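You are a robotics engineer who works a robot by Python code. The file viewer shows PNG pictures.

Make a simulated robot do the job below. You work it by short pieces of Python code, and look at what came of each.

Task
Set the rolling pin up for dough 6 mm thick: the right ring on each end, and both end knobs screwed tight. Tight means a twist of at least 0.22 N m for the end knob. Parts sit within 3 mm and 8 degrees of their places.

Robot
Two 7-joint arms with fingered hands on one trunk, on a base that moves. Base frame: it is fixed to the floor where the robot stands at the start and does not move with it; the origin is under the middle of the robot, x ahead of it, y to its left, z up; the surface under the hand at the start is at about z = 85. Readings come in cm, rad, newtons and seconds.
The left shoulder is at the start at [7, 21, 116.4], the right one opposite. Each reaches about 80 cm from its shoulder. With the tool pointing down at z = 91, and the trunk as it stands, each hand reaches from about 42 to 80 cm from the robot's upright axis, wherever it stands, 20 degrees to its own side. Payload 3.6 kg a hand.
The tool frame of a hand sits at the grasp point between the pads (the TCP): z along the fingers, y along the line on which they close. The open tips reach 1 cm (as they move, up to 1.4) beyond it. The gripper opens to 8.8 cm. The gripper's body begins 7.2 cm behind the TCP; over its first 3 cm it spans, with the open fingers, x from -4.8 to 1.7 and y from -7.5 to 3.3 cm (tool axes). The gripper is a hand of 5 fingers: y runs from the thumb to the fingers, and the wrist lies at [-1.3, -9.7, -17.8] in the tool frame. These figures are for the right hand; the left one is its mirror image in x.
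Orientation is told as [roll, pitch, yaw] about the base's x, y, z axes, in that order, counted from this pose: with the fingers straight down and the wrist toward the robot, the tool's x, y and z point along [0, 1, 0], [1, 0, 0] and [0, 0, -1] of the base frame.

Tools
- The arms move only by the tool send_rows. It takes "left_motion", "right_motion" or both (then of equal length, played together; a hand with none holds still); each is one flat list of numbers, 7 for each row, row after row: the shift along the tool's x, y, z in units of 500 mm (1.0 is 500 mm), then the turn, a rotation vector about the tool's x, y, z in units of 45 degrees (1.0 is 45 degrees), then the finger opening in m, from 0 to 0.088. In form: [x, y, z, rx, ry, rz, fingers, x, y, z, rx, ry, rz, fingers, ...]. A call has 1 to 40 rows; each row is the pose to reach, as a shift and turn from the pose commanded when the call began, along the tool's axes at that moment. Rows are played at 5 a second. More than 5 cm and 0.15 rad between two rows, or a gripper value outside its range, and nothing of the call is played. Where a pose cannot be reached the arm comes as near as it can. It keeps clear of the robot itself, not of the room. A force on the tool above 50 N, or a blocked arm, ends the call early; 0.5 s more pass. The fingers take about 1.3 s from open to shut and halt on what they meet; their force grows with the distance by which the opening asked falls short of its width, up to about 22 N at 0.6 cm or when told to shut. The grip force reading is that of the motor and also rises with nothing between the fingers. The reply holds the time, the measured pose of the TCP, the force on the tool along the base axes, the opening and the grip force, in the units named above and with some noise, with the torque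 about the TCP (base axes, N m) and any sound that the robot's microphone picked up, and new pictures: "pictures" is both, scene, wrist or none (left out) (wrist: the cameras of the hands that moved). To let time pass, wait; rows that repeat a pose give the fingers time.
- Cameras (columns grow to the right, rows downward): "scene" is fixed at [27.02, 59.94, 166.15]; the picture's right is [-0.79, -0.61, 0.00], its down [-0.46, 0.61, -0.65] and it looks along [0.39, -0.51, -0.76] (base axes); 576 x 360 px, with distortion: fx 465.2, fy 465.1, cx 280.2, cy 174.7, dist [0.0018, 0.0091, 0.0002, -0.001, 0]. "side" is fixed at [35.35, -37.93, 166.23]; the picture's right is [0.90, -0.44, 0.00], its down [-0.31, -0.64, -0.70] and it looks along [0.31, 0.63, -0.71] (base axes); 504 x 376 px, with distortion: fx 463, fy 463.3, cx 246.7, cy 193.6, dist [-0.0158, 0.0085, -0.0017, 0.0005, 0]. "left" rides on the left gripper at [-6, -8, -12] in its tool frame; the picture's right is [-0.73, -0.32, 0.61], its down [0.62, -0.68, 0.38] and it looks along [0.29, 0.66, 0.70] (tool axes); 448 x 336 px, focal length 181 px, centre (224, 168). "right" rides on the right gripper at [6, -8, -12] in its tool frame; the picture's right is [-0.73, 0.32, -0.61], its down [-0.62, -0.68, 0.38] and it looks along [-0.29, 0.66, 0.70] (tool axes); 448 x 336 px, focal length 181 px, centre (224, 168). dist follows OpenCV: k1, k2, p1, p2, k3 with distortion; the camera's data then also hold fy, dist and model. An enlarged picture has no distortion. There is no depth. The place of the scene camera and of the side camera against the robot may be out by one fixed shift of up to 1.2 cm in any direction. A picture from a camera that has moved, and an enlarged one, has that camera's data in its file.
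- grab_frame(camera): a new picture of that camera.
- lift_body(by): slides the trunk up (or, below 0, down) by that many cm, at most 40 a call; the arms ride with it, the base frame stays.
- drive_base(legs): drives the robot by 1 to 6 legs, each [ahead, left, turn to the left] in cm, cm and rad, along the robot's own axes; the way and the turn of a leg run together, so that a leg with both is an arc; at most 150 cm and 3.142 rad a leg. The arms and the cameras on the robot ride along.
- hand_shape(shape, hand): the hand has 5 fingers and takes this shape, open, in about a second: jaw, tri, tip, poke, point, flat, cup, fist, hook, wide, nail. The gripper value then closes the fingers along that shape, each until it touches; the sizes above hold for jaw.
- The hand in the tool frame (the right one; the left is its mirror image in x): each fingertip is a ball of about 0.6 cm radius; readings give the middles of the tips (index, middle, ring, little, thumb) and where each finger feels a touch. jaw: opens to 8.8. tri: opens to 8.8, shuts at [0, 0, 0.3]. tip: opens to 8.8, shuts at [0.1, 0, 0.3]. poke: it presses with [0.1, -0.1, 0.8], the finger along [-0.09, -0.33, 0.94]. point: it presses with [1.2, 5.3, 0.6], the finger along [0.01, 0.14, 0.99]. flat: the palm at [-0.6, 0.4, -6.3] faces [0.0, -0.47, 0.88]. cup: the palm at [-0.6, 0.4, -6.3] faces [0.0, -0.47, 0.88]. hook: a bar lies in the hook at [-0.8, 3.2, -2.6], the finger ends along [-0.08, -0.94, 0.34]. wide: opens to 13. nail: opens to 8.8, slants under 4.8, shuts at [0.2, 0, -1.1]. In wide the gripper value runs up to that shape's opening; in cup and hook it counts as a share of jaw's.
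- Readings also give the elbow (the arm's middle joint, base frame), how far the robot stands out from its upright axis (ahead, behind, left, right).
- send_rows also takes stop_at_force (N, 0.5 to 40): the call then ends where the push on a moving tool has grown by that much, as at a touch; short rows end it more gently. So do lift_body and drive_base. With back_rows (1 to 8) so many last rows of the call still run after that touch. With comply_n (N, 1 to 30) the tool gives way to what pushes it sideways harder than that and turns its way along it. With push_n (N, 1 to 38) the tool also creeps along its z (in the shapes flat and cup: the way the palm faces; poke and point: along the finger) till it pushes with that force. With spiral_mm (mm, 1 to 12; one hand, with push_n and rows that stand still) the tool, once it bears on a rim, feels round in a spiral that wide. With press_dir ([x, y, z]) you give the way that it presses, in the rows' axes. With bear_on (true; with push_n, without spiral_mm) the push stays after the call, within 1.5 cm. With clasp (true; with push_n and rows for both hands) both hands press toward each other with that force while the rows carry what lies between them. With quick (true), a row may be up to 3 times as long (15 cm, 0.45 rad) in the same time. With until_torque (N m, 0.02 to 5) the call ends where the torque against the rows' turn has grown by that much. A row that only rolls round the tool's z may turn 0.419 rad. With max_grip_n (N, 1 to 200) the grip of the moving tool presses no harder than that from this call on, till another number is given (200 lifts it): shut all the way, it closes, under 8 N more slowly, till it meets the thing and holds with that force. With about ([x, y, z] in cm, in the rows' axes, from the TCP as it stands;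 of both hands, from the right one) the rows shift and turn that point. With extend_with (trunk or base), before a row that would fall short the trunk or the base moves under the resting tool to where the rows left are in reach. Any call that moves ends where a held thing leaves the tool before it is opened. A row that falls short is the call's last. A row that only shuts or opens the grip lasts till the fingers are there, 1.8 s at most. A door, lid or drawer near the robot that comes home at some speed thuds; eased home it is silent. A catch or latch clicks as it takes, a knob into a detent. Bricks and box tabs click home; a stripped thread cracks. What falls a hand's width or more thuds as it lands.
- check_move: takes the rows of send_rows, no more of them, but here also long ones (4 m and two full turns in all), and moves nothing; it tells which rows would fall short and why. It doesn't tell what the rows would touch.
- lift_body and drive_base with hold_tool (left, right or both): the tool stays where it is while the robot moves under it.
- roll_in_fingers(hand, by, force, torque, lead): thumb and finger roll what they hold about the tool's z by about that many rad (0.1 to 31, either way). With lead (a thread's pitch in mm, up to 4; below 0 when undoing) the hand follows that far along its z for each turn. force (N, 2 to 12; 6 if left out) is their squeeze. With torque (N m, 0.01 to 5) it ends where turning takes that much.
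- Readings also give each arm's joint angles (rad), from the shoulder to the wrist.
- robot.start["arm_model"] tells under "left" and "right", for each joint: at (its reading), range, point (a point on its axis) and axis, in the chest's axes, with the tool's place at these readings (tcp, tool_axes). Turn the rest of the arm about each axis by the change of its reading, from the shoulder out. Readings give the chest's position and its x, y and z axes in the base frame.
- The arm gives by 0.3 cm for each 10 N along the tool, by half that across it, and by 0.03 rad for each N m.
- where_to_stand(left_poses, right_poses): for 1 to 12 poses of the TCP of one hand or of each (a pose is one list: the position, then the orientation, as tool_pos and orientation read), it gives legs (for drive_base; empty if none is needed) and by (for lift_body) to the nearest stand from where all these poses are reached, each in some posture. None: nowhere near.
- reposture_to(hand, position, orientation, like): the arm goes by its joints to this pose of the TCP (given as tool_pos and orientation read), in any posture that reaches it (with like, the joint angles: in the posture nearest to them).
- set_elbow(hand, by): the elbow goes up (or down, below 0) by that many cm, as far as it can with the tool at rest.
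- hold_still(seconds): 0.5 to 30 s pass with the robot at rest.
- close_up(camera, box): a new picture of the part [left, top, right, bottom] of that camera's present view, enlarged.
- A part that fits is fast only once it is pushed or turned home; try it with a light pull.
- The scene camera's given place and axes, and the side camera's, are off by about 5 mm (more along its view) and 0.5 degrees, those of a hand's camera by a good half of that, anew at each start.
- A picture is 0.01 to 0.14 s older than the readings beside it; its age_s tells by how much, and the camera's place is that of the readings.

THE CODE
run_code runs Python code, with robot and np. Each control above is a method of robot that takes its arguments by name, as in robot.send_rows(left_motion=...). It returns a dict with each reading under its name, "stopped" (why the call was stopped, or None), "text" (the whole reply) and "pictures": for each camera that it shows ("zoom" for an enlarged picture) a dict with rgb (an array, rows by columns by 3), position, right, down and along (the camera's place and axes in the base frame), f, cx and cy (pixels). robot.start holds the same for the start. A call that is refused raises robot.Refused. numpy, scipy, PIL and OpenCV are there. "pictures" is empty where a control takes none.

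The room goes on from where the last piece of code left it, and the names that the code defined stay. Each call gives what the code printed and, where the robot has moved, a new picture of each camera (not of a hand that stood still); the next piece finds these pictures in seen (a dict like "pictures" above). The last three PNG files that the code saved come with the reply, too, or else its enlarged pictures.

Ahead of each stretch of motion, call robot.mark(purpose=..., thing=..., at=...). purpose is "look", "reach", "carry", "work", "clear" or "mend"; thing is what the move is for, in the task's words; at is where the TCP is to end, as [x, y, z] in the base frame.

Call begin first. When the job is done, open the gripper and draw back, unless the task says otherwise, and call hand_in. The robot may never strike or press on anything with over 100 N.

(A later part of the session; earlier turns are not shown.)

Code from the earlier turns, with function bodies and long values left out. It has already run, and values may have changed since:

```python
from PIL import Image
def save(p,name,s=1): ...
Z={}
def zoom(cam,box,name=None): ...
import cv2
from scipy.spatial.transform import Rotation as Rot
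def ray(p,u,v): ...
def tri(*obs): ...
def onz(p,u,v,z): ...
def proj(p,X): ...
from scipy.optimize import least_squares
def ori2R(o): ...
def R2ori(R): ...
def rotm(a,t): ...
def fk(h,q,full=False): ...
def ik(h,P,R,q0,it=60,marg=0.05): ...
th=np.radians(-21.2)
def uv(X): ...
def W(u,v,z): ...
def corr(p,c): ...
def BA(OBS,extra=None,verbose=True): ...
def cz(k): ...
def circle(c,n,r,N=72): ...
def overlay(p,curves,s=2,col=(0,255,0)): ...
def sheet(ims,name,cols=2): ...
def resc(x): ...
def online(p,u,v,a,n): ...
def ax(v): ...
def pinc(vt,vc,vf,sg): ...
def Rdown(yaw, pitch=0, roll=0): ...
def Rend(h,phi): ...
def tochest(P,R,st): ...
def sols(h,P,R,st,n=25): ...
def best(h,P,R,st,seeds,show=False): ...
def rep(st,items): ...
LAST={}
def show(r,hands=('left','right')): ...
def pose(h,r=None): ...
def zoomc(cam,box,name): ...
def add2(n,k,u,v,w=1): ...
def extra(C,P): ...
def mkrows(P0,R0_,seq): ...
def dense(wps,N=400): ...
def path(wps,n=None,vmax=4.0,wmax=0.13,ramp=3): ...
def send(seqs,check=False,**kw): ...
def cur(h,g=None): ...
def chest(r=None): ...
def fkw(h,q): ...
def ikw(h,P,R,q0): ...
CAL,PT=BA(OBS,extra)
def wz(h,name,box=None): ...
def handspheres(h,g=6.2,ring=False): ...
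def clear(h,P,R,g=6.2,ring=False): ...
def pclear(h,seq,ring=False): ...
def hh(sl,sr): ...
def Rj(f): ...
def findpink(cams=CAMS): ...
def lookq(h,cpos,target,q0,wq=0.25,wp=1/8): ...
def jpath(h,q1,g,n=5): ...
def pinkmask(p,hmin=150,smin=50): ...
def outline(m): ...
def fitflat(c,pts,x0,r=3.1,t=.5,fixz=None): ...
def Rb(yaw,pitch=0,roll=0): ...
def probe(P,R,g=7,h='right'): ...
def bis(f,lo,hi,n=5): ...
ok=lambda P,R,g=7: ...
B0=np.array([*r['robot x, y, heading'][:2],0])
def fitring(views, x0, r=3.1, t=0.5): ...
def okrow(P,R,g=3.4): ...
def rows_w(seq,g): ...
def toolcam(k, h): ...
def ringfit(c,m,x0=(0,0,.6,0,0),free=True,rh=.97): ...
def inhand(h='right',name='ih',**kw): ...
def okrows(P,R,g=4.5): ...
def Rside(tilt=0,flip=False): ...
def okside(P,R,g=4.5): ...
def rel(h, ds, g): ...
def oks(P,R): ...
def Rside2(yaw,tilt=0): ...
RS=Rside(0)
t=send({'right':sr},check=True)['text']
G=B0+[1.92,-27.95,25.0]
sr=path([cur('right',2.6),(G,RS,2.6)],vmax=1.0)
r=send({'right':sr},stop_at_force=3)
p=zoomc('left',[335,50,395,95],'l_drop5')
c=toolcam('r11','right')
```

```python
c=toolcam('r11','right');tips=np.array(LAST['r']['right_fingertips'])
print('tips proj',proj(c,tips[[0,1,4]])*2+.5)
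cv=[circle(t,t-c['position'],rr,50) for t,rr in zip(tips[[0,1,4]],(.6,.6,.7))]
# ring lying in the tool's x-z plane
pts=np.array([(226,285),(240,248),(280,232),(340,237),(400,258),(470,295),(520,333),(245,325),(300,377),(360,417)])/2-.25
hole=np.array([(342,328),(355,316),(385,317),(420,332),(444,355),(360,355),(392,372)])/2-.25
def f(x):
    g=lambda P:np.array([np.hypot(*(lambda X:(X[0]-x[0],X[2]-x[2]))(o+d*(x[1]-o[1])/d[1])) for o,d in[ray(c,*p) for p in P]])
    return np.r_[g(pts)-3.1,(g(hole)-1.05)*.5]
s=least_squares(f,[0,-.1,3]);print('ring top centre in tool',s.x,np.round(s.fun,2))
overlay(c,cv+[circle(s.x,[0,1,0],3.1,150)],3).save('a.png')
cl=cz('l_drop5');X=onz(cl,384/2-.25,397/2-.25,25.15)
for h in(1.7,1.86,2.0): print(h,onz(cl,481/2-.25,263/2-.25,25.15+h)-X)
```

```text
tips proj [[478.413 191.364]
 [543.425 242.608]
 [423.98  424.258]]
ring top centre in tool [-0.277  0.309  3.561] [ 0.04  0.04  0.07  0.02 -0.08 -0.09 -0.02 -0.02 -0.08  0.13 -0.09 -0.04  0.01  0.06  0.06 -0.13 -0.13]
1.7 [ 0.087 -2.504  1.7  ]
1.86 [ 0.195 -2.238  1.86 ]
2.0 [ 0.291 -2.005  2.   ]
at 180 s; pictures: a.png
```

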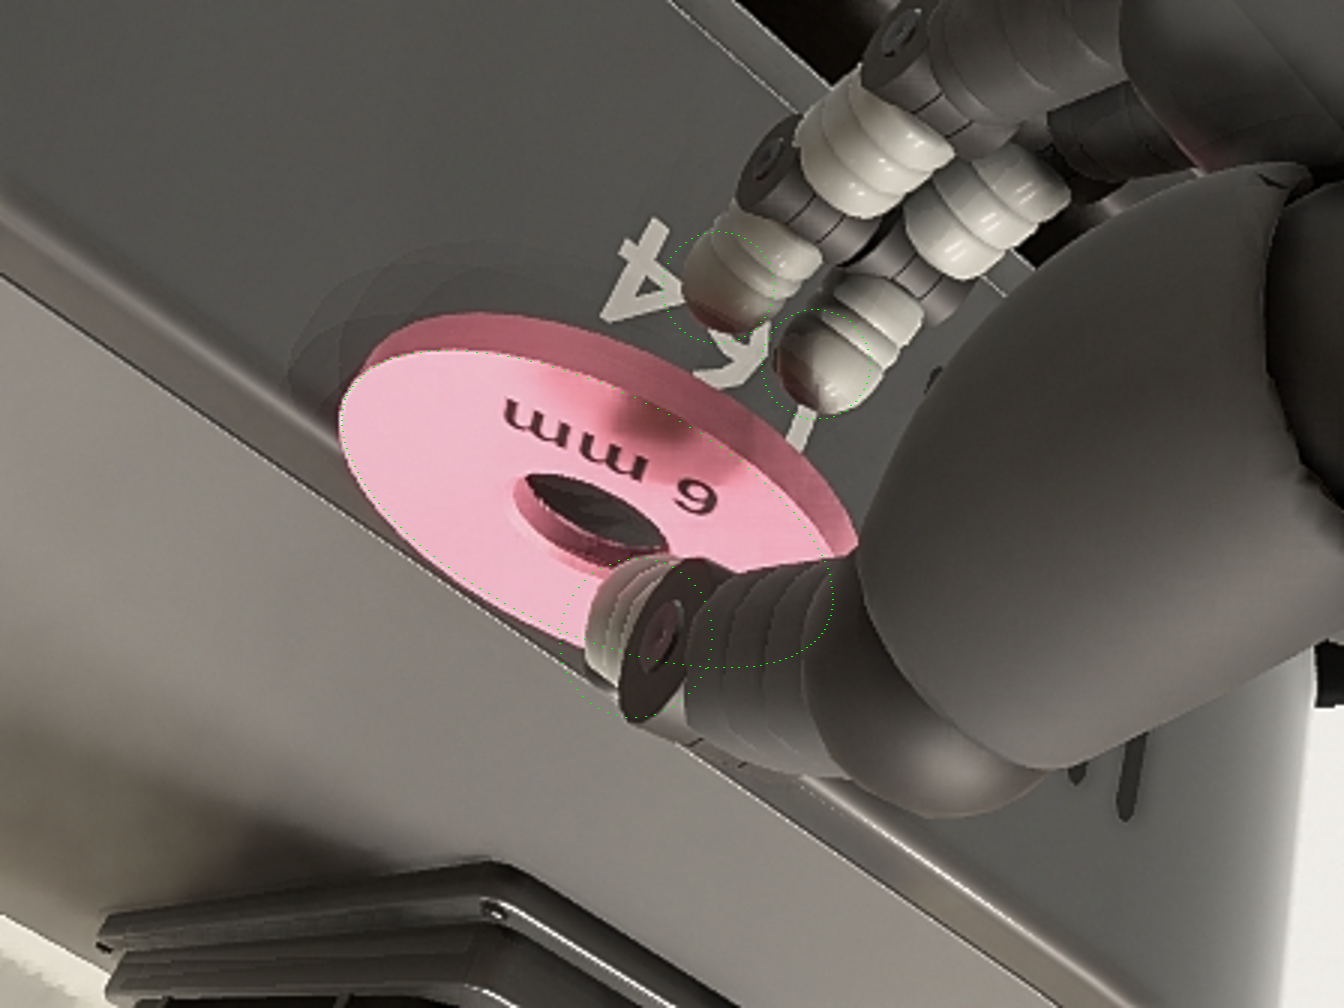

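```python
r=robot.send_rows(right_motion=[0,0,0,0,0,0,0.0],max_grip_n=7);show(r,['right']);print(np.array(r['right_tool_pos'])-B0,r['right_fingertips'])
p=zoomc('right',[150,150,270,270],'r12');save(p,'a.png',2)
p=zoomc('left',[335,50,395,95],'l_drop6');save(p,'b.png',2)
```

```text
t 183.8 stopped None base [-6.8, 25.53, -0.003] chest z 79.54
right uvz [-3.59 -4.37 25.02] F [0.4 1.1 0.1] Tq [-0.03  0.02  0.02] open 0.07 grip 7.0 q [-0.836, 0.801, -0.257, 1.272, -0.984, 1.007, -2.735] elbow [ -7. -21.  63.]
   left_mean force [-0.06, 0.03, 0.2]
   right_mean force [-0.14, -0.01, 0.01]
   right_touch [[0.68, 0.02, 0.38], [-0.82, -0.03, 0.36], None, None, [-0.06, -0.52, 0.23]]
   right joints allow a turn about the tool's z of [1.047, -0.175]
[  1.86 -28.29  25.02] [[0.76, 0.37, 0.35], [-0.68, 0.41, 0.24], [-2.17, -0.58, -5.05], [-3.11, -0.71, -5.67], [0.06, -0.94, 0.28]]
at 185 s; pictures: scene, right, side, a.png, b.png
```

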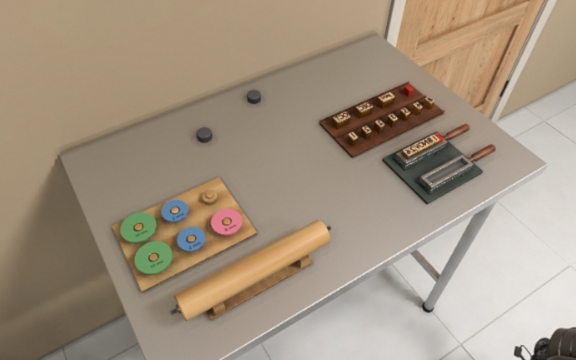

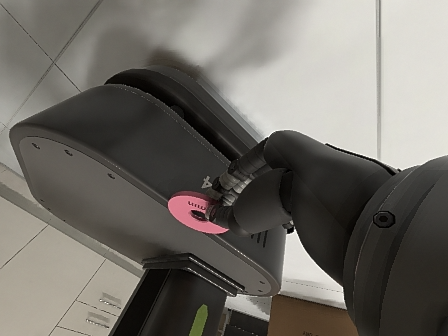

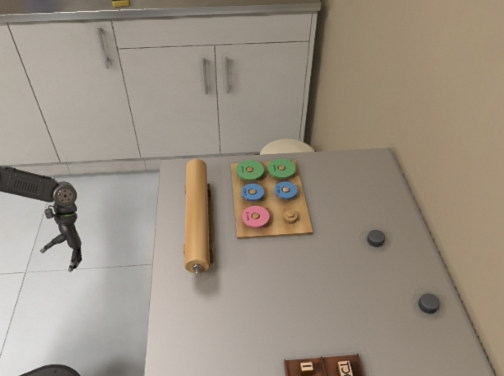

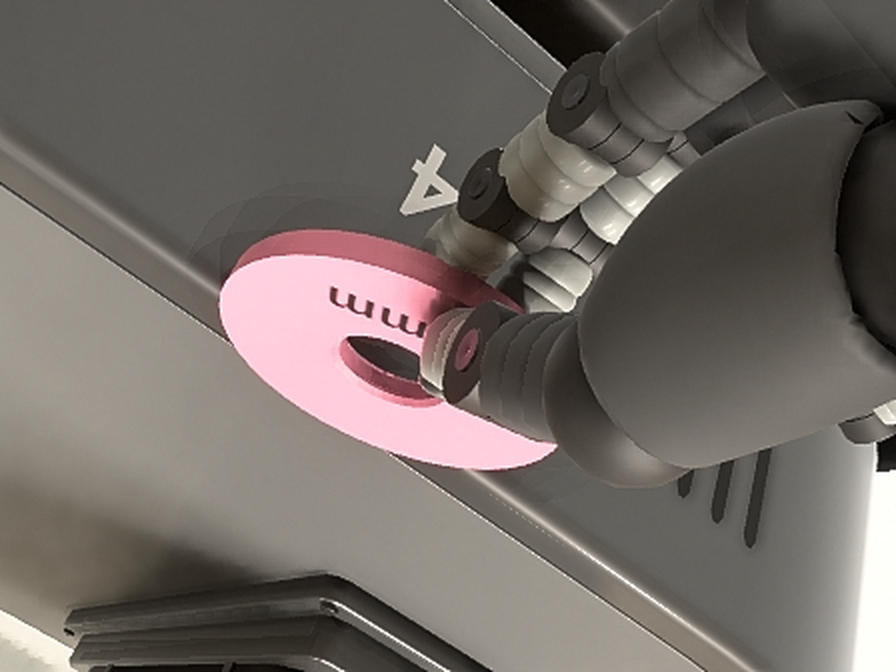

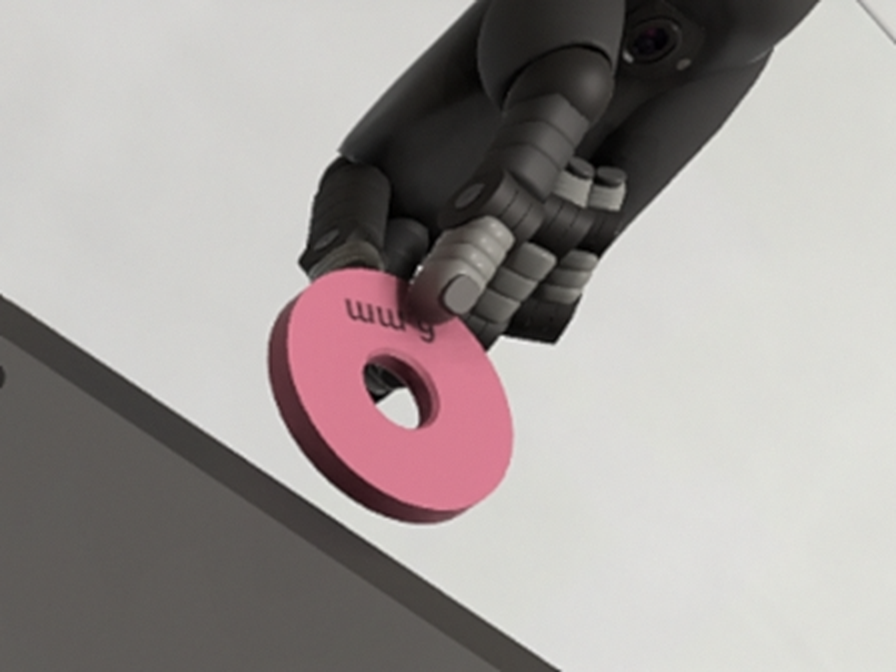

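```python
def pinkstat(p):
    m=pinkmask(p,150,40);M=cv2.moments(m);return np.round([M['m10']/M['m00'],M['m01']/M['m00'],M['m00']],1)
r=robot.hold_still(seconds=3);show(r,['right'])
p=zoomc('right',[150,150,270,270],'r13');print(pinkstat(Z['r12']),pinkstat(p))
p=zoomc('left',[335,50,395,95],'l_drop7');print(pinkstat(Z['l_drop6']),pinkstat(p))
```

```text
t 190.5 stopped None base [-6.8, 25.53, -0.003] chest z 79.54
right uvz [-3.59 -4.37 25.02] F [-0.8  0.1 -0.4] Tq [ 0.   -0.01  0.01] open 0.01 grip 7.3 q [-0.836, 0.801, -0.257, 1.272, -0.984, 1.007, -2.735] elbow [ -7. -21.  63.]
   left_mean force [0.12, 0.03, 0.0]
   right_mean force [0.03, 0.05, 0.14]
   right_touch [[0.8, -0.05, 0.48], [-0.71, -0.01, 0.26], None, None, [-0.01, -0.52, 0.27]]
[  181.2   170.3 10819. ] [  178.5   171.5 11048. ]
[  195.4   196.8 10236. ] [  193.9   197.1 10526. ]
at 192 s; pictures: scene, side, 239_zoom.png, 240_zoom.png
```

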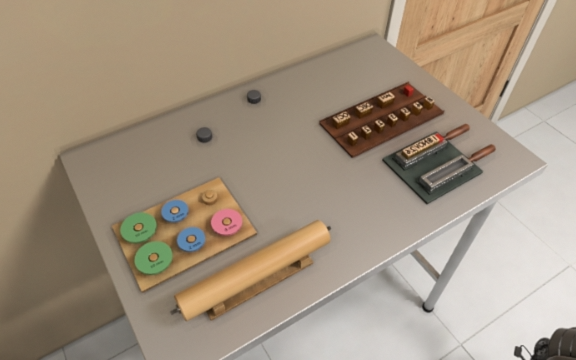

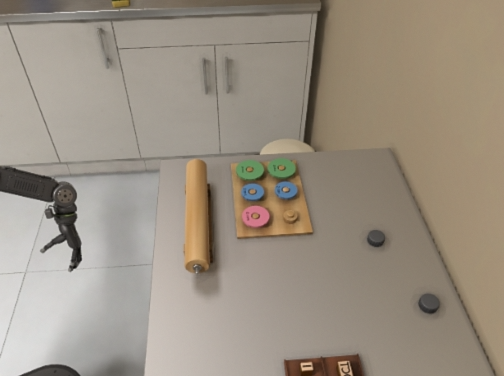

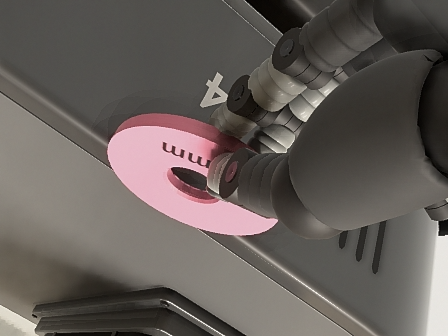

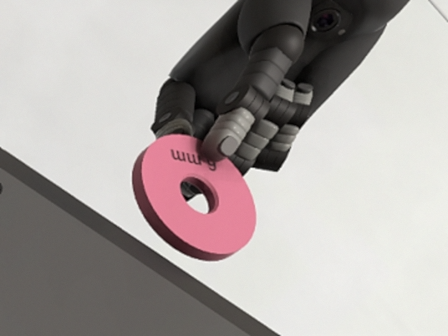

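```python
def shift(a,b,box):
    A=cv2.cvtColor(a['rgb'].astype('uint8'),cv2.COLOR_RGB2GRAY).astype('float32');B=cv2.cvtColor(b['rgb'].astype('uint8'),cv2.COLOR_RGB2GRAY).astype('float32')
    l,t,r_,b_=box;S_=4
    Tm=cv2.resize(A[t:b_,l:r_],None,fx=S_,fy=S_,interpolation=cv2.INTER_CUBIC);Bi=cv2.resize(B[t-8:b_+8,l-8:r_+8],None,fx=S_,fy=S_,interpolation=cv2.INTER_CUBIC)
    m=cv2.matchTemplate(Bi,Tm,cv2.TM_CCOEFF_NORMED);_,v,_,loc=cv2.minMaxLoc(m);return np.array(loc)/S_-8,round(v,2)
print('text',shift(Z['r12'],Z['r13'],(160,138,205,166)),'hole',shift(Z['r12'],Z['r13'],(165,165,203,200)),'tip',shift(Z['r12'],Z['r13'],(104,130,135,175)),'thumb',shift(Z['r12'],Z['r13'],(222,155,250,195)),'index',shift(Z['r12'],Z['r13'],(228,70,255,110)))
print('L text',shift(Z['l_drop6'],Z['l_drop7'],(168,144,200,166)),'L hole',shift(Z['l_drop6'],Z['l_drop7'],(176,174,224,220)),'L far',shift(Z['l_drop6'],Z['l_drop7'],(190,235,250,266)),'thumb',shift(Z['l_drop6'],Z['l_drop7'],(215,125,245,155)))
P,R=pose('right');X=P+R@np.array([0,-.7,2.0])
for k in('r13','l_drop7'):
    c=cz(k);print(k,[np.round(proj(c,X+R[:,i]*.1)[0]-proj(c,X)[0],2) for i in range(3)])
sheet([Image.fromarray(Z[k]['rgb'].astype('uint8')[90:260,90:310]).resize((880,680),Image.BICUBIC) for k in('r12','r13','l_drop6','l_drop7')],'o5.png')
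```

```text
text (array([-2.25, -1.  ]), 0.98) hole (array([-3.  , -0.75]), 0.98) tip (array([-2.25, -1.25]), 0.99) thumb (array([-2., -3.]), 0.93) index (array([-1.75,  0.25]), 0.92)
L text (array([-1.75, -0.25]), 0.97) L hole (array([-1.  , -0.25]), 1.0) L far (array([-0.75, -1.  ]), 1.0) thumb (array([-1.75, -1.  ]), 0.99)
r13 [array([-2.41, -1.72]), array([ 1.26, -2.68]), array([-1.64,  0.65])]
l_drop7 [array([-1.8 , -1.22]), array([-2.11,  1.59]), array([-0.56,  1.53])]
at 192 s; pictures: o5.png
```

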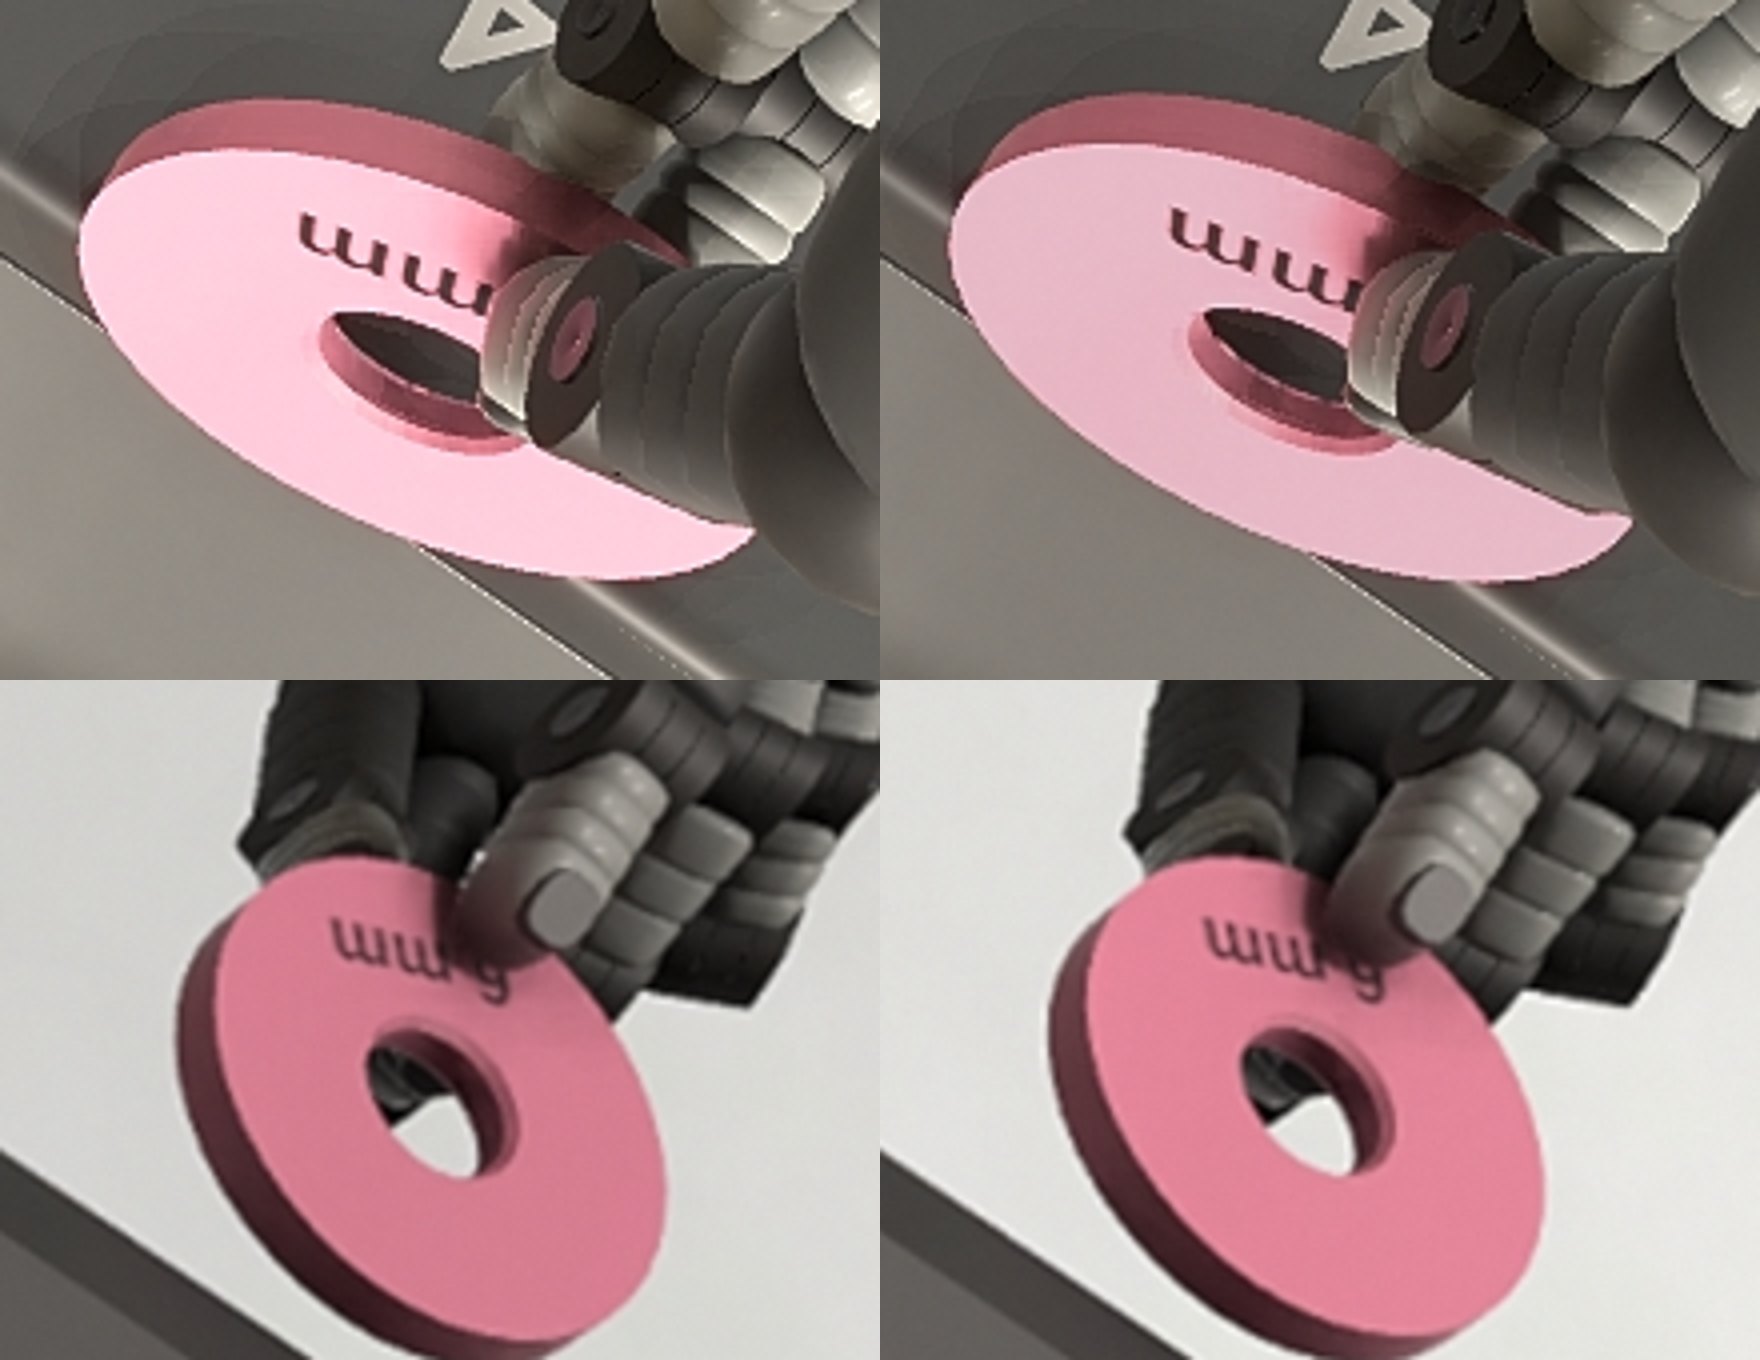

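```python
cl=corr(Z['l_drop5'],CAL['left']);cl=dict(cl,f=181.3,cx=224.,cy=168.)
print('left front leg',uv(onz(cl,123,121,0)),uv(onz(cl,282,33,0)))
P,R=pose('right')
t=send({'right':[(P+[0,-3,3],R,0),(P+[24,-3,3],R,0),(P+[24,3,-2],R,0)]},check=True)['text'];print(t)
SE2=[[1.845,0.745,-1.597,1.815,-1.909,1.0,-2.033],[1.2,1.3,-1.8,1.9,-.5,1.1,-1.1]]
def rep2(st,items):
    o=[best(h,P,R,st,SE2) for n,h,P,R in items]
    u0,v0,psi,_=st;d=Rot.from_euler('z',-psi,degrees=True).apply([37.5-u0,67.5-v0,0])
    print(st,'leg',np.round(d[:2],1),{it[0]:(float(a[0]) if a else None) for it,a in zip(items,o)},'q5',[float(a[1][4]) for it,a in zip(items,o) if a and 'end' in it[0]])
itL=[('hoL','left',W(54,33,94),Rdown(-20)),('hoR','right',W(53,30,94),Rot.from_euler('z',-20,degrees=True).as_matrix()@Rend('right',0)),('end','left',W(41.2,63.5,89.3),Rend('left',55)),('endpre','left',W(41.2,71,90),Rend('left',55)),('knob','left',W(80.3,40,86.2),Rdown(-25)),
     ('hold','right',W(41.1,52,89.3),Rdown(0,15))]
for st in[(7,44,-20,116),(7,44,-30,116),(5,48,-30,116),(5,50,-40,116),(7,46,-30,120),(3,52,-45,116)]: rep2(st,itL)
```

```text
left front leg [37.379 67.369  0.   ] [ 36.59 -20.44   0.  ]
every row is in reach
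right fingertips at the last pose, as now bent (base frame): [[19.9, 0.7, 22.6], [18.5, 0.7, 22.5], [17.0, -5.2, 23.4], [16.0, -5.7, 23.5], [19.1, 0.6, 23.9]]
(7, 44, -20, 116) leg [20.6 32.5] {'hoL': 0.32, 'hoR': 0.74, 'end': 0.19, 'endpre': None, 'knob': 0.48, 'hold': 0.09} q5 [-0.22]
(7, 44, -30, 116) leg [14.7 35.6] {'hoL': 0.26, 'hoR': 0.77, 'end': 0.19, 'endpre': None, 'knob': 0.63, 'hold': None} q5 [-0.05]
(5, 48, -30, 116) leg [18.4 33.1] {'hoL': 0.27, 'hoR': 0.68, 'end': 0.27, 'endpre': 0.05, 'knob': 0.54, 'hold': 0.06} q5 [-0.04, -0.04]
(5, 50, -40, 116) leg [13.6 34.3] {'hoL': 0.19, 'hoR': 0.54, 'end': 0.28, 'endpre': 0.07, 'knob': 0.68, 'hold': None} q5 [-0.03, 0.01]
(7, 46, -30, 120) leg [15.7 33.9] {'hoL': 0.24, 'hoR': 0.75, 'end': 0.27, 'endpre': 0.06, 'knob': 0.67, 'hold': 0.02} q5 [-0.06, -0.04]
(3, 52, -45, 116) leg [13.4 35.4] {'hoL': 0.21, 'hoR': 0.33, 'end': 0.27, 'endpre': 0.06, 'knob': 0.62, 'hold': None} q5 [-0.0, -0.02]
at 194 s; pictures: scene, side
```

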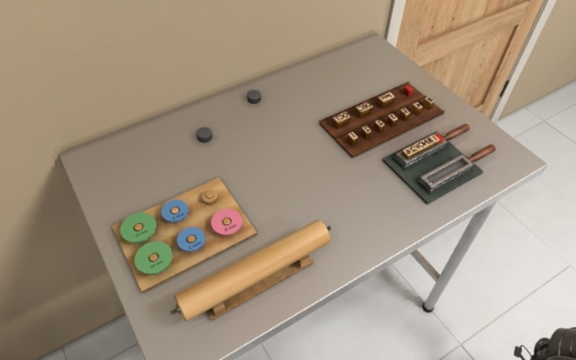

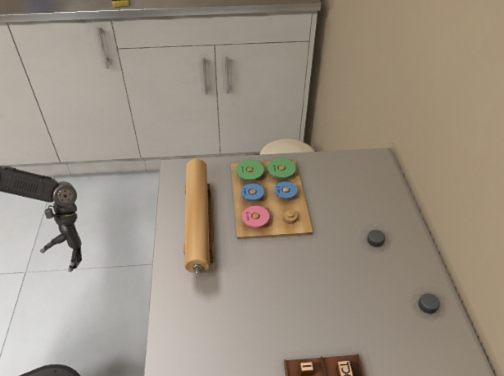

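```python
SEL=[[1.7,0.5,-2,1.7,1.2,-.9,1.0],[0.8,1.3,-1.3,1.9,2.5,-1.1,2.1]]
def rep3(st,items):
    o=[best(h,P,R,st,SEL if h=='left' else SE2) for n,h,P,R in items]
    u0,v0,psi,_=st
    print(st,'leg',round(np.hypot(37.4-u0,67.4-v0),1),{it[0]:(float(a[0]) if a else None) for it,a in zip(items,o)},[a[1].tolist() for it,a in zip(items,o) if a and it[0] in('endpre',)],[float(a[1][3]) for it,a in zip(items,o) if a and it[0]=='knob'])
itL=[('hoL','left',W(54,36,94),Rdown(-25)),('hoR','right',W(53,33,94),Rot.from_euler('z',-25,degrees=True).as_matrix()@Rend('right',0)),('end','left',W(41.2,63.5,89.3),Rend('left',55)),('endpre','left',W(41.2,70,90),Rend('left',55)),('knob','left',W(80.3,40,86.2),Rdown(-30)),
     ('hold','right',W(41.1,52,89.3),Rdown(0,15))]
for st in[(7,54,-20,114),(7,54,-28,114),(6,56,-30,114),(6,58,-35,112),(7,52,-25,116),(7,55,-25,118)]: rep3(st,itL)
```

```text
(7, 54, -20, 114) leg 33.2 {'hoL': 0.41, 'hoR': 0.73, 'end': 0.38, 'endpre': 0.2, 'knob': 0.57, 'hold': 0.34} [[0.74, 1.72, -1.45, 2.02, -0.41, 1.21, -1.13]] [0.6]
(7, 54, -28, 114) leg 33.2 {'hoL': 0.35, 'hoR': 0.73, 'end': 0.36, 'endpre': 0.25, 'knob': 0.65, 'hold': 0.25} [[0.4, 1.9, -1.37, 2.05, -0.2, 1.16, -1.43]] [0.94]
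(6, 56, -30, 114) leg 33.4 {'hoL': 0.35, 'hoR': 0.69, 'end': 0.36, 'endpre': 0.28, 'knob': 0.66, 'hold': 0.27} [[0.54, 1.89, -1.46, 2.06, -0.22, 1.13, -1.37]] [0.84]
(6, 58, -35, 112) leg 32.8 {'hoL': 0.33, 'hoR': 0.59, 'end': 0.27, 'endpre': 0.31, 'knob': 0.66, 'hold': 0.27} [[0.48, 2.01, -1.48, 2.15, -0.12, 1.1, -1.47]] [0.95]
(7, 52, -25, 116) leg 34.1 {'hoL': 0.34, 'hoR': 0.77, 'end': 0.19, 'endpre': 0.21, 'knob': 0.69, 'hold': 0.22} [[0.42, 1.81, -1.36, 1.96, -0.26, 1.21, -1.4]] [0.88]
(7, 55, -25, 118) leg 32.8 {'hoL': 0.36, 'hoR': 0.76, 'end': 0.12, 'endpre': 0.17, 'knob': 0.65, 'hold': 0.3} [[-0.98, 2.23, -0.49, 1.97, -2.68, -1.17, 1.04]] [0.69]
at 194 s; pictures: none, as the robot has not moved
```

```python
robot.mark(purpose='mend',thing='dropped 6 mm ring',at=list(map(float,np.round(W(53,33,94),1))))
r=robot.lift_body(by=34.5);show(r)
p=zoomc('right',[150,150,270,270],'r14');print('text',shift(Z['r13'],p,(160,138,205,166)),'hole',shift(Z['r13'],p,(165,165,203,200)),'thumb',shift(Z['r13'],p,(222,155,250,195)))
C0=np.array([B0[0],B0[1],r['chest position'][2]])
P,R=pose('right')
wr=[(P,R,0),(C0+[14,-27,-41],R,0),(C0+[21,-22,-23],R,0),(C0+[34,-13,-14],R,0),(C0+[49.5,-3.7,-13],R,0)]
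sr=path(wr);print(len(sr));pclear('right',sr)
print(send({'right':sr},check=True)['text'])
```

```text
t 200.3 stopped None base [-6.8, 25.52, -0.003] chest z 113.58
left uvz [-3.89 66.05 86.75] F [-0.3  0.3 -0.4] Tq [-0.01 -0.    0.02] open 7.91 grip 0.0 q [-0.101, 1.731, -0.407, 1.871, 2.204, -1.246, -0.37] elbow [-24.  73. 117.]
right uvz [-3.61 -4.34 59.45] F [-0.3  0.3 -0.2] Tq [0. 0. 0.] open 0.01 grip 7.2 q [-0.848, 0.808, -0.255, 1.286, -0.979, 1.0, -2.731] elbow [ -7. -21.  97.]
   right_touch [[0.78, 0.12, 0.38], [-0.64, 0.01, 0.35], None, None, [0.04, -0.51, 0.29]]
text (array([ 1., -2.]), 0.95) hole (array([ 0.  , -1.25]), 0.95) thumb (array([ 0.75, -0.25]), 0.94)
22
right table [23.6 21.6 18.5 15.4 12.8 11.   9.7  9.5 10.6 12.3 14.3 14.9 14.3 13.9 13.5 12.9 12.1 11.6 11.4 11.5 11.5 11.5]
right board [69.7 67.9 65.3 62.6 60.1 58.  56.3 55.  53.7 52.2 50.3 47.9 45.3 42.5 39.7 36.5 33.2 30.  26.7 23.6 21.6 20.8]
right pin [56.8 55.  52.3 49.4 46.7 44.3 42.4 40.9 39.2 37.3 35.3 32.8 30.1 27.5 24.7 21.7 18.7 15.3 12.   9.3  7.7  7.1]
right stamps [26.8 24.7 21.5 18.1 15.1 12.6 11.2 10.4 10.3 11.2 12.4 13.5 14.4 13.3 12.3 11.3 11.  11.7 12.6 13.9 14.9 15.4]
every row is in reach
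right fingertips at the last pose, as now bent (base frame): [[43.4, 22.5, 100.1], [41.9, 22.4, 100.2], [40.6, 16.6, 101.0], [39.6, 16.1, 101.1], [42.7, 22.4, 101.5]]
at 202 s; pictures: scene, right, left, side, 245_zoom.png
```

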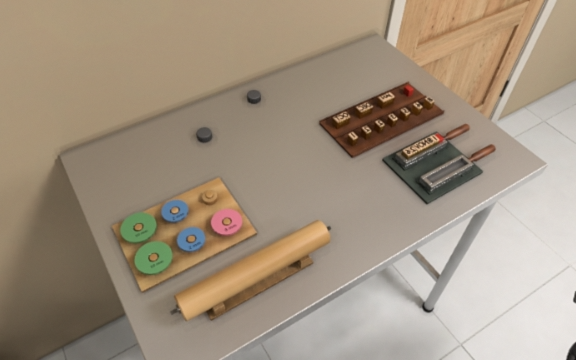

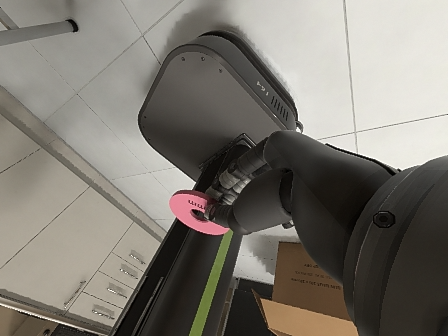

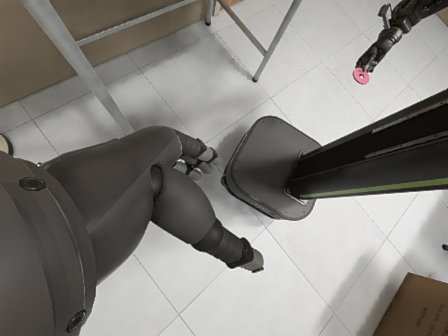

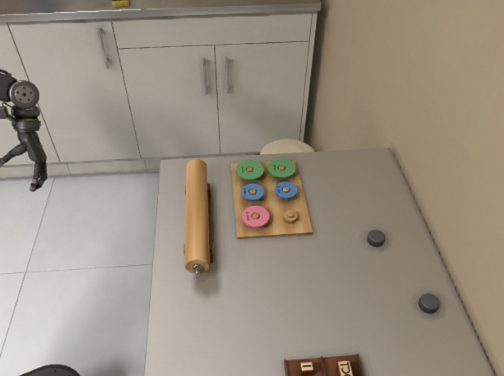

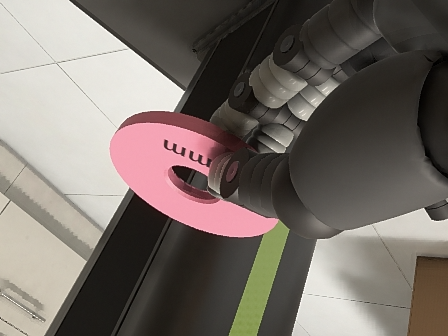

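```python
PL=C0+[48,8,-5];RL=Rb(-5)
m,qL,el=best('left',PL,RL,(uv(C0)[0],uv(C0)[1],21.2,C0[2]),SE2[:1]);print(m,qL,el)
ql=np.array(LAST['r']['left_joint angles'])
sl=[(*fkw('left',ql+(qL-ql)*f),7.9) for f in np.linspace(0,1,13)]
for P,R,g in sl: print(np.round(uv(P)),end=' ')
print();pclear('left',sl)
```

```text
0.38 [ 2.45  0.56 -2.15  2.06 -1.59  1.03 -1.77] [ 25.  35. 134.]
[-4. 66. 87.] [ 0. 70. 83.] [ 7. 73. 82.] [15. 75. 84.] [24. 74. 90.] [31. 69. 99.] [ 35.  60. 108.] [ 34.  50. 114.] [ 31.  41. 116.] [ 27.  34. 114.] [ 24.  33. 110.] [ 25.  38. 107.] [ 26.  46. 108.] 
left table [28.5 24.7 18.6 11.3  5.4 11.2 17.7 22.2 24.6 23.4 21.  19.2 22.6]
left board [46.3 43.1 37.  29.7 21.8 18.2 21.2 25.6 28.4 29.7 28.8 27.  27.3]
left pin [35.5 32.7 27.5 20.2 12.5  7.8 12.7 17.3 19.8 19.8 18.3 16.7 18.2]
left stamps [58.8 59.7 59.2 57.2 53.6 49.  43.5 38.1 33.2 28.7 26.7 29.3 37.3]
at 202 s; pictures: none, as the robot has not moved
```

```python
for d,seed in(([48,8,-5],[1.9,0.8,-1.9,2.06,-1.9,1.05,-1.9]),([46,8,-2],[2.2,0.8,-2,2.06,-1.7,1.05,-1.9]),([46,4,-3],[2.3,0.5,-2.1,2.06,-1.7,1.05,-1.7]),([44,10,-4],[2.3,0.8,-2.1,2.2,-1.7,1.05,-1.8])):
    q,e=ikw('left',C0+d,RL,seed)
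    sl=[(*fkw('left',ql+(q-ql)*f),7.9) for f in np.linspace(0,1,41)];cs=[clear('left',*s) for s in sl]
    print(d,np.round(q,2),round(e,4),{k:round(min(c[k] for c in cs),1) for k in('table','pin')})
```

```text
[48, 8, -5] [ 2.13  0.68 -1.78  2.07 -1.74  1.33 -1.8 ] 0.0 {'table': np.float64(7.2), 'pin': np.float64(10.8)}
[46, 8, -2] [ 2.36  0.66 -1.91  2.09 -1.59  1.25 -1.8 ] 0.0 {'table': np.float64(7.6), 'pin': np.float64(11.1)}
[46, 4, -3] [ 2.42  0.49 -2.    2.05 -1.55  1.14 -1.7 ] 0.0003 {'table': np.float64(5.9), 'pin': np.float64(8.6)}
[44, 10, -4] [ 2.44  0.72 -2.02  2.21 -1.61  1.18 -1.75] 0.0005 {'table': np.float64(7.9), 'pin': np.float64(11.0)}
at 202 s; pictures: none, as the robot has not moved
```

```python
r=robot.hand_shape(shape='tri',hand='left')
PL=C0+[46,8,-2]
r=robot.reposture_to(hand='left',position=[float(x) for x in PL],orientation=[float(x) for x in R2ori(RL)],like=[2.36,0.66,-1.91,2.09,-1.59,1.25,-1.8]);show(r)
if not r['stopped']:
    P,R=pose('right');wr[0]=(P,R,0);sr=path(wr,vmax=3.6)
    t=send({'right':sr},check=True)['text'];print(t.split('\n')[0])
    if t.startswith('every'): r=send({'right':sr})
p=zoomc('right',[150,150,270,270],'r15');print('text',shift(Z['r13'],p,(160,138,205,166)),'hole',shift(Z['r13'],p,(165,165,203,200)),'thumb',shift(Z['r13'],p,(222,155,250,195)))
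```

```text
t 209.2 stopped None base [-6.79, 25.52, -0.003] chest z 113.61
left uvz [ 24.36  45.44 111.58] F [-0.5 -0.4 -0.8] Tq [-0.   -0.02 -0.01] open 8.63 grip 0.1 q [2.311, 0.677, -1.845, 2.101, -1.609, 1.297, -1.791] elbow [ -4.  66. 130.]
right uvz [-3.59 -4.33 59.41] F [ 0.  -0.6 -0.1] Tq [ 0.02 -0.    0.  ] open 0.04 grip 7.3 q [-0.85, 0.81, -0.253, 1.29, -0.979, 1.0, -2.731] elbow [ -7. -21.  97.]
   right_touch [[0.8, 0.17, 0.43], [-0.62, 0.07, 0.33], None, None, [0.01, -0.41, 0.19]]
every row is in reach
t 214.5 stopped None base [-6.8, 25.53, -0.003] chest z 113.66
right uvz [ 31.73  35.99 100.62] F [0.5 0.5 0.6] Tq [-0.01 -0.    0.  ] open 0.09 grip 7.2 q [-1.117, 2.396, 0.862, 1.836, -0.267, 0.593, -1.421] elbow [ 27.  -6. 122.]
   right_touch [[0.79, 0.07, 0.43], [-0.76, 0.06, 0.33], None, None, [-0.04, -0.42, 0.22]]
   right joints allow a turn about the tool's z of [0.524, -0.524]
text (array([ 1.75, -1.  ]), 0.86) hole (array([-8.,  8.]), 0.41) thumb (array([1.75, 2.25]), 0.72)
at 215 s; pictures: scene, right, left, side, 252_zoom.png
```

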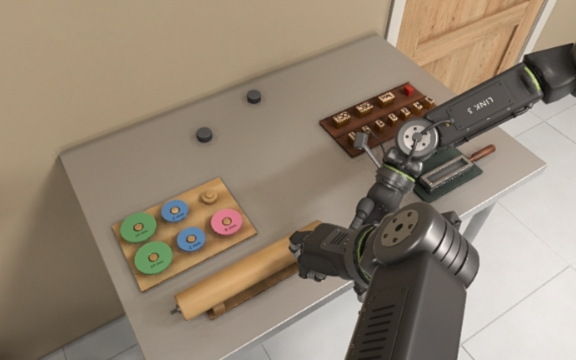

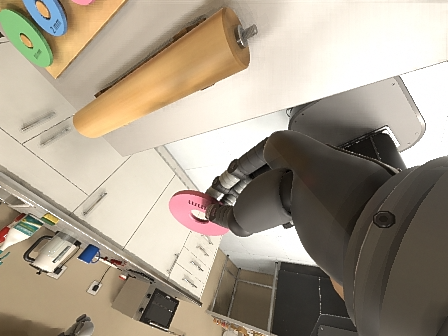

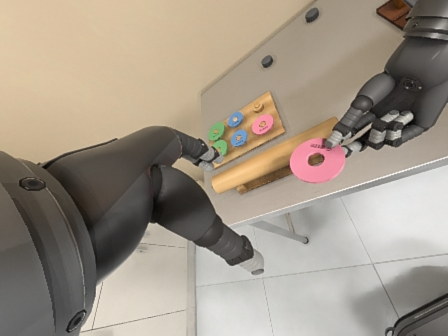

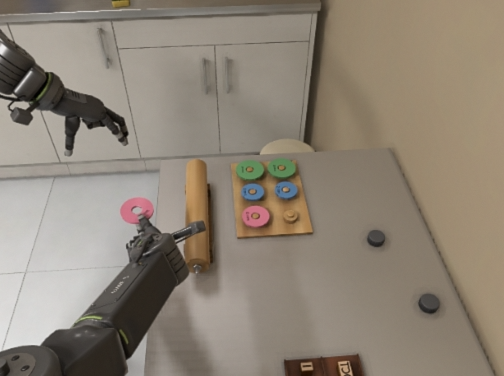

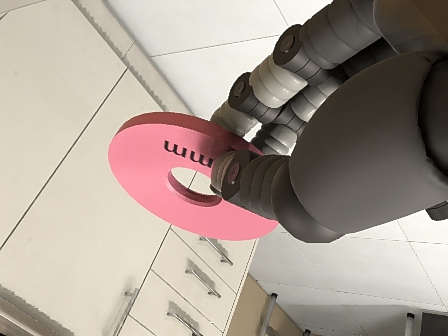

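```python
def leg_to(u,v,psi):
    x,y,hd=LAST['r']['robot x, y, heading'];tg=W(u,v,0);dth=np.radians(psi)+th-hd
    d=Rot.from_euler('z',-hd).apply(tg-[x,y,0])[:2]
    Vm=np.eye(2) if abs(dth)<1e-4 else np.array([[np.sin(dth),-(1-np.cos(dth))],[1-np.cos(dth),np.sin(dth)]])/dth
    a=np.linalg.solve(Vm,d);return [float(a[0]),float(a[1]),float(dth)]
lg=leg_to(6.8,54,-21);print(lg)
r=robot.drive_base(legs=[lg]);show(r);print(uv([*r['robot x, y, heading'][:2],0]),np.degrees(r['robot x, y, heading'][2]-th))
p=zoomc('right',[150,150,270,270],'r16');p=zoomc('left',[265,115,375,205],'l16')
```

```text
[22.889822886053462, 33.395006210523285, -0.7335289443416071]
t 217.1 stopped None base [25.72, 47.85, -0.738] chest z 113.61
left uvz [ 52.4   45.23 111.6 ] F [-0.5 -0.1  0.2] Tq [-0.04  0.01 -0.01] open 8.63 grip 0.0 q [2.316, 0.679, -1.843, 2.11, -1.606, 1.3, -1.787] elbow [ 45.  80. 130.]
right uvz [ 51.55  33.22 100.49] F [-1.4  0.3  0. ] Tq [-0.01  0.02 -0.01] open 0.03 grip 6.7 q [-1.117, 2.395, 0.86, 1.838, -0.269, 0.592, -1.421] elbow [ 20.   6. 122.]
   right_touch [[0.78, 0.07, 0.37], [-0.67, 0.12, 0.31], None, None, [0.08, -0.36, 0.37]]
[ 6.676 53.913  0.   ] -21.084285280654754
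at 217 s; pictures: scene, right, left, side, 255_zoom.png, 256_zoom.png
```

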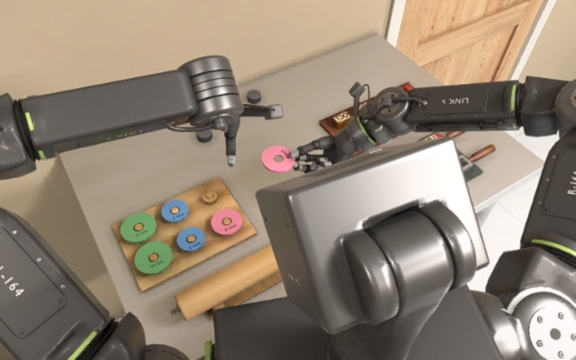

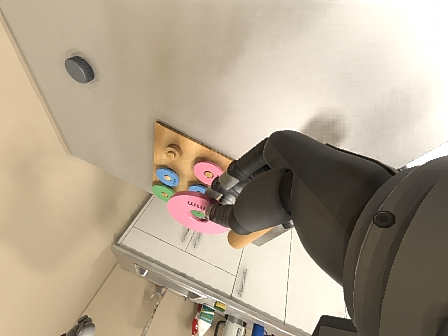

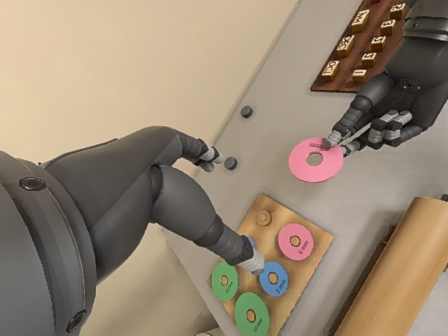

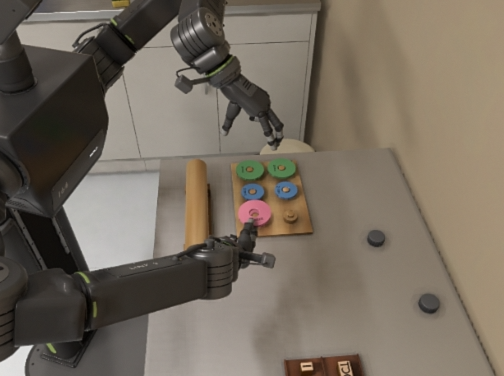

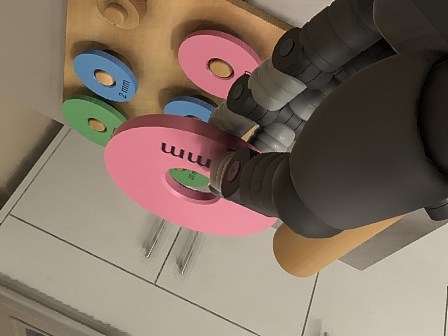

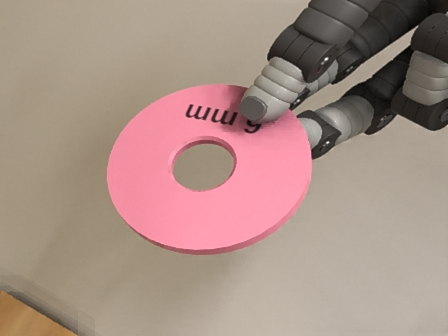

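```python
zoomc('scene',[205,125,315,195],'s16');zoomc('side',[205,95,305,240],'d16');zoomc('left',[165,125,335,336],'l16b');zoomc('right',[50,40,240,215],'r16b');zoomc('left',[180,95,280,185],'l16c')
TIPS16={h:np.array(LAST['r'][h+'_fingertips']) for h in('left','right')};POSE16={h:pose(h) for h in('left','right')}
ims=[]
for k in('s16','d16','l16b','r16b','l16c'):
    c=cz(k);cv=[PT[n][None] for n in PT]
    for h in POSE16:
        P,R=POSE16[h];cv+=[circle(P+R@t,P+R@t-c['position'],rr,40) for t,rr in zip(TIPS16[h][[0,1,4]],(.6,.6,.7))]
    im=overlay(c,cv,2);im.save(k+'.png')
```

```text
at 217 s; pictures: l16b.png, r16b.png, l16c.png
```

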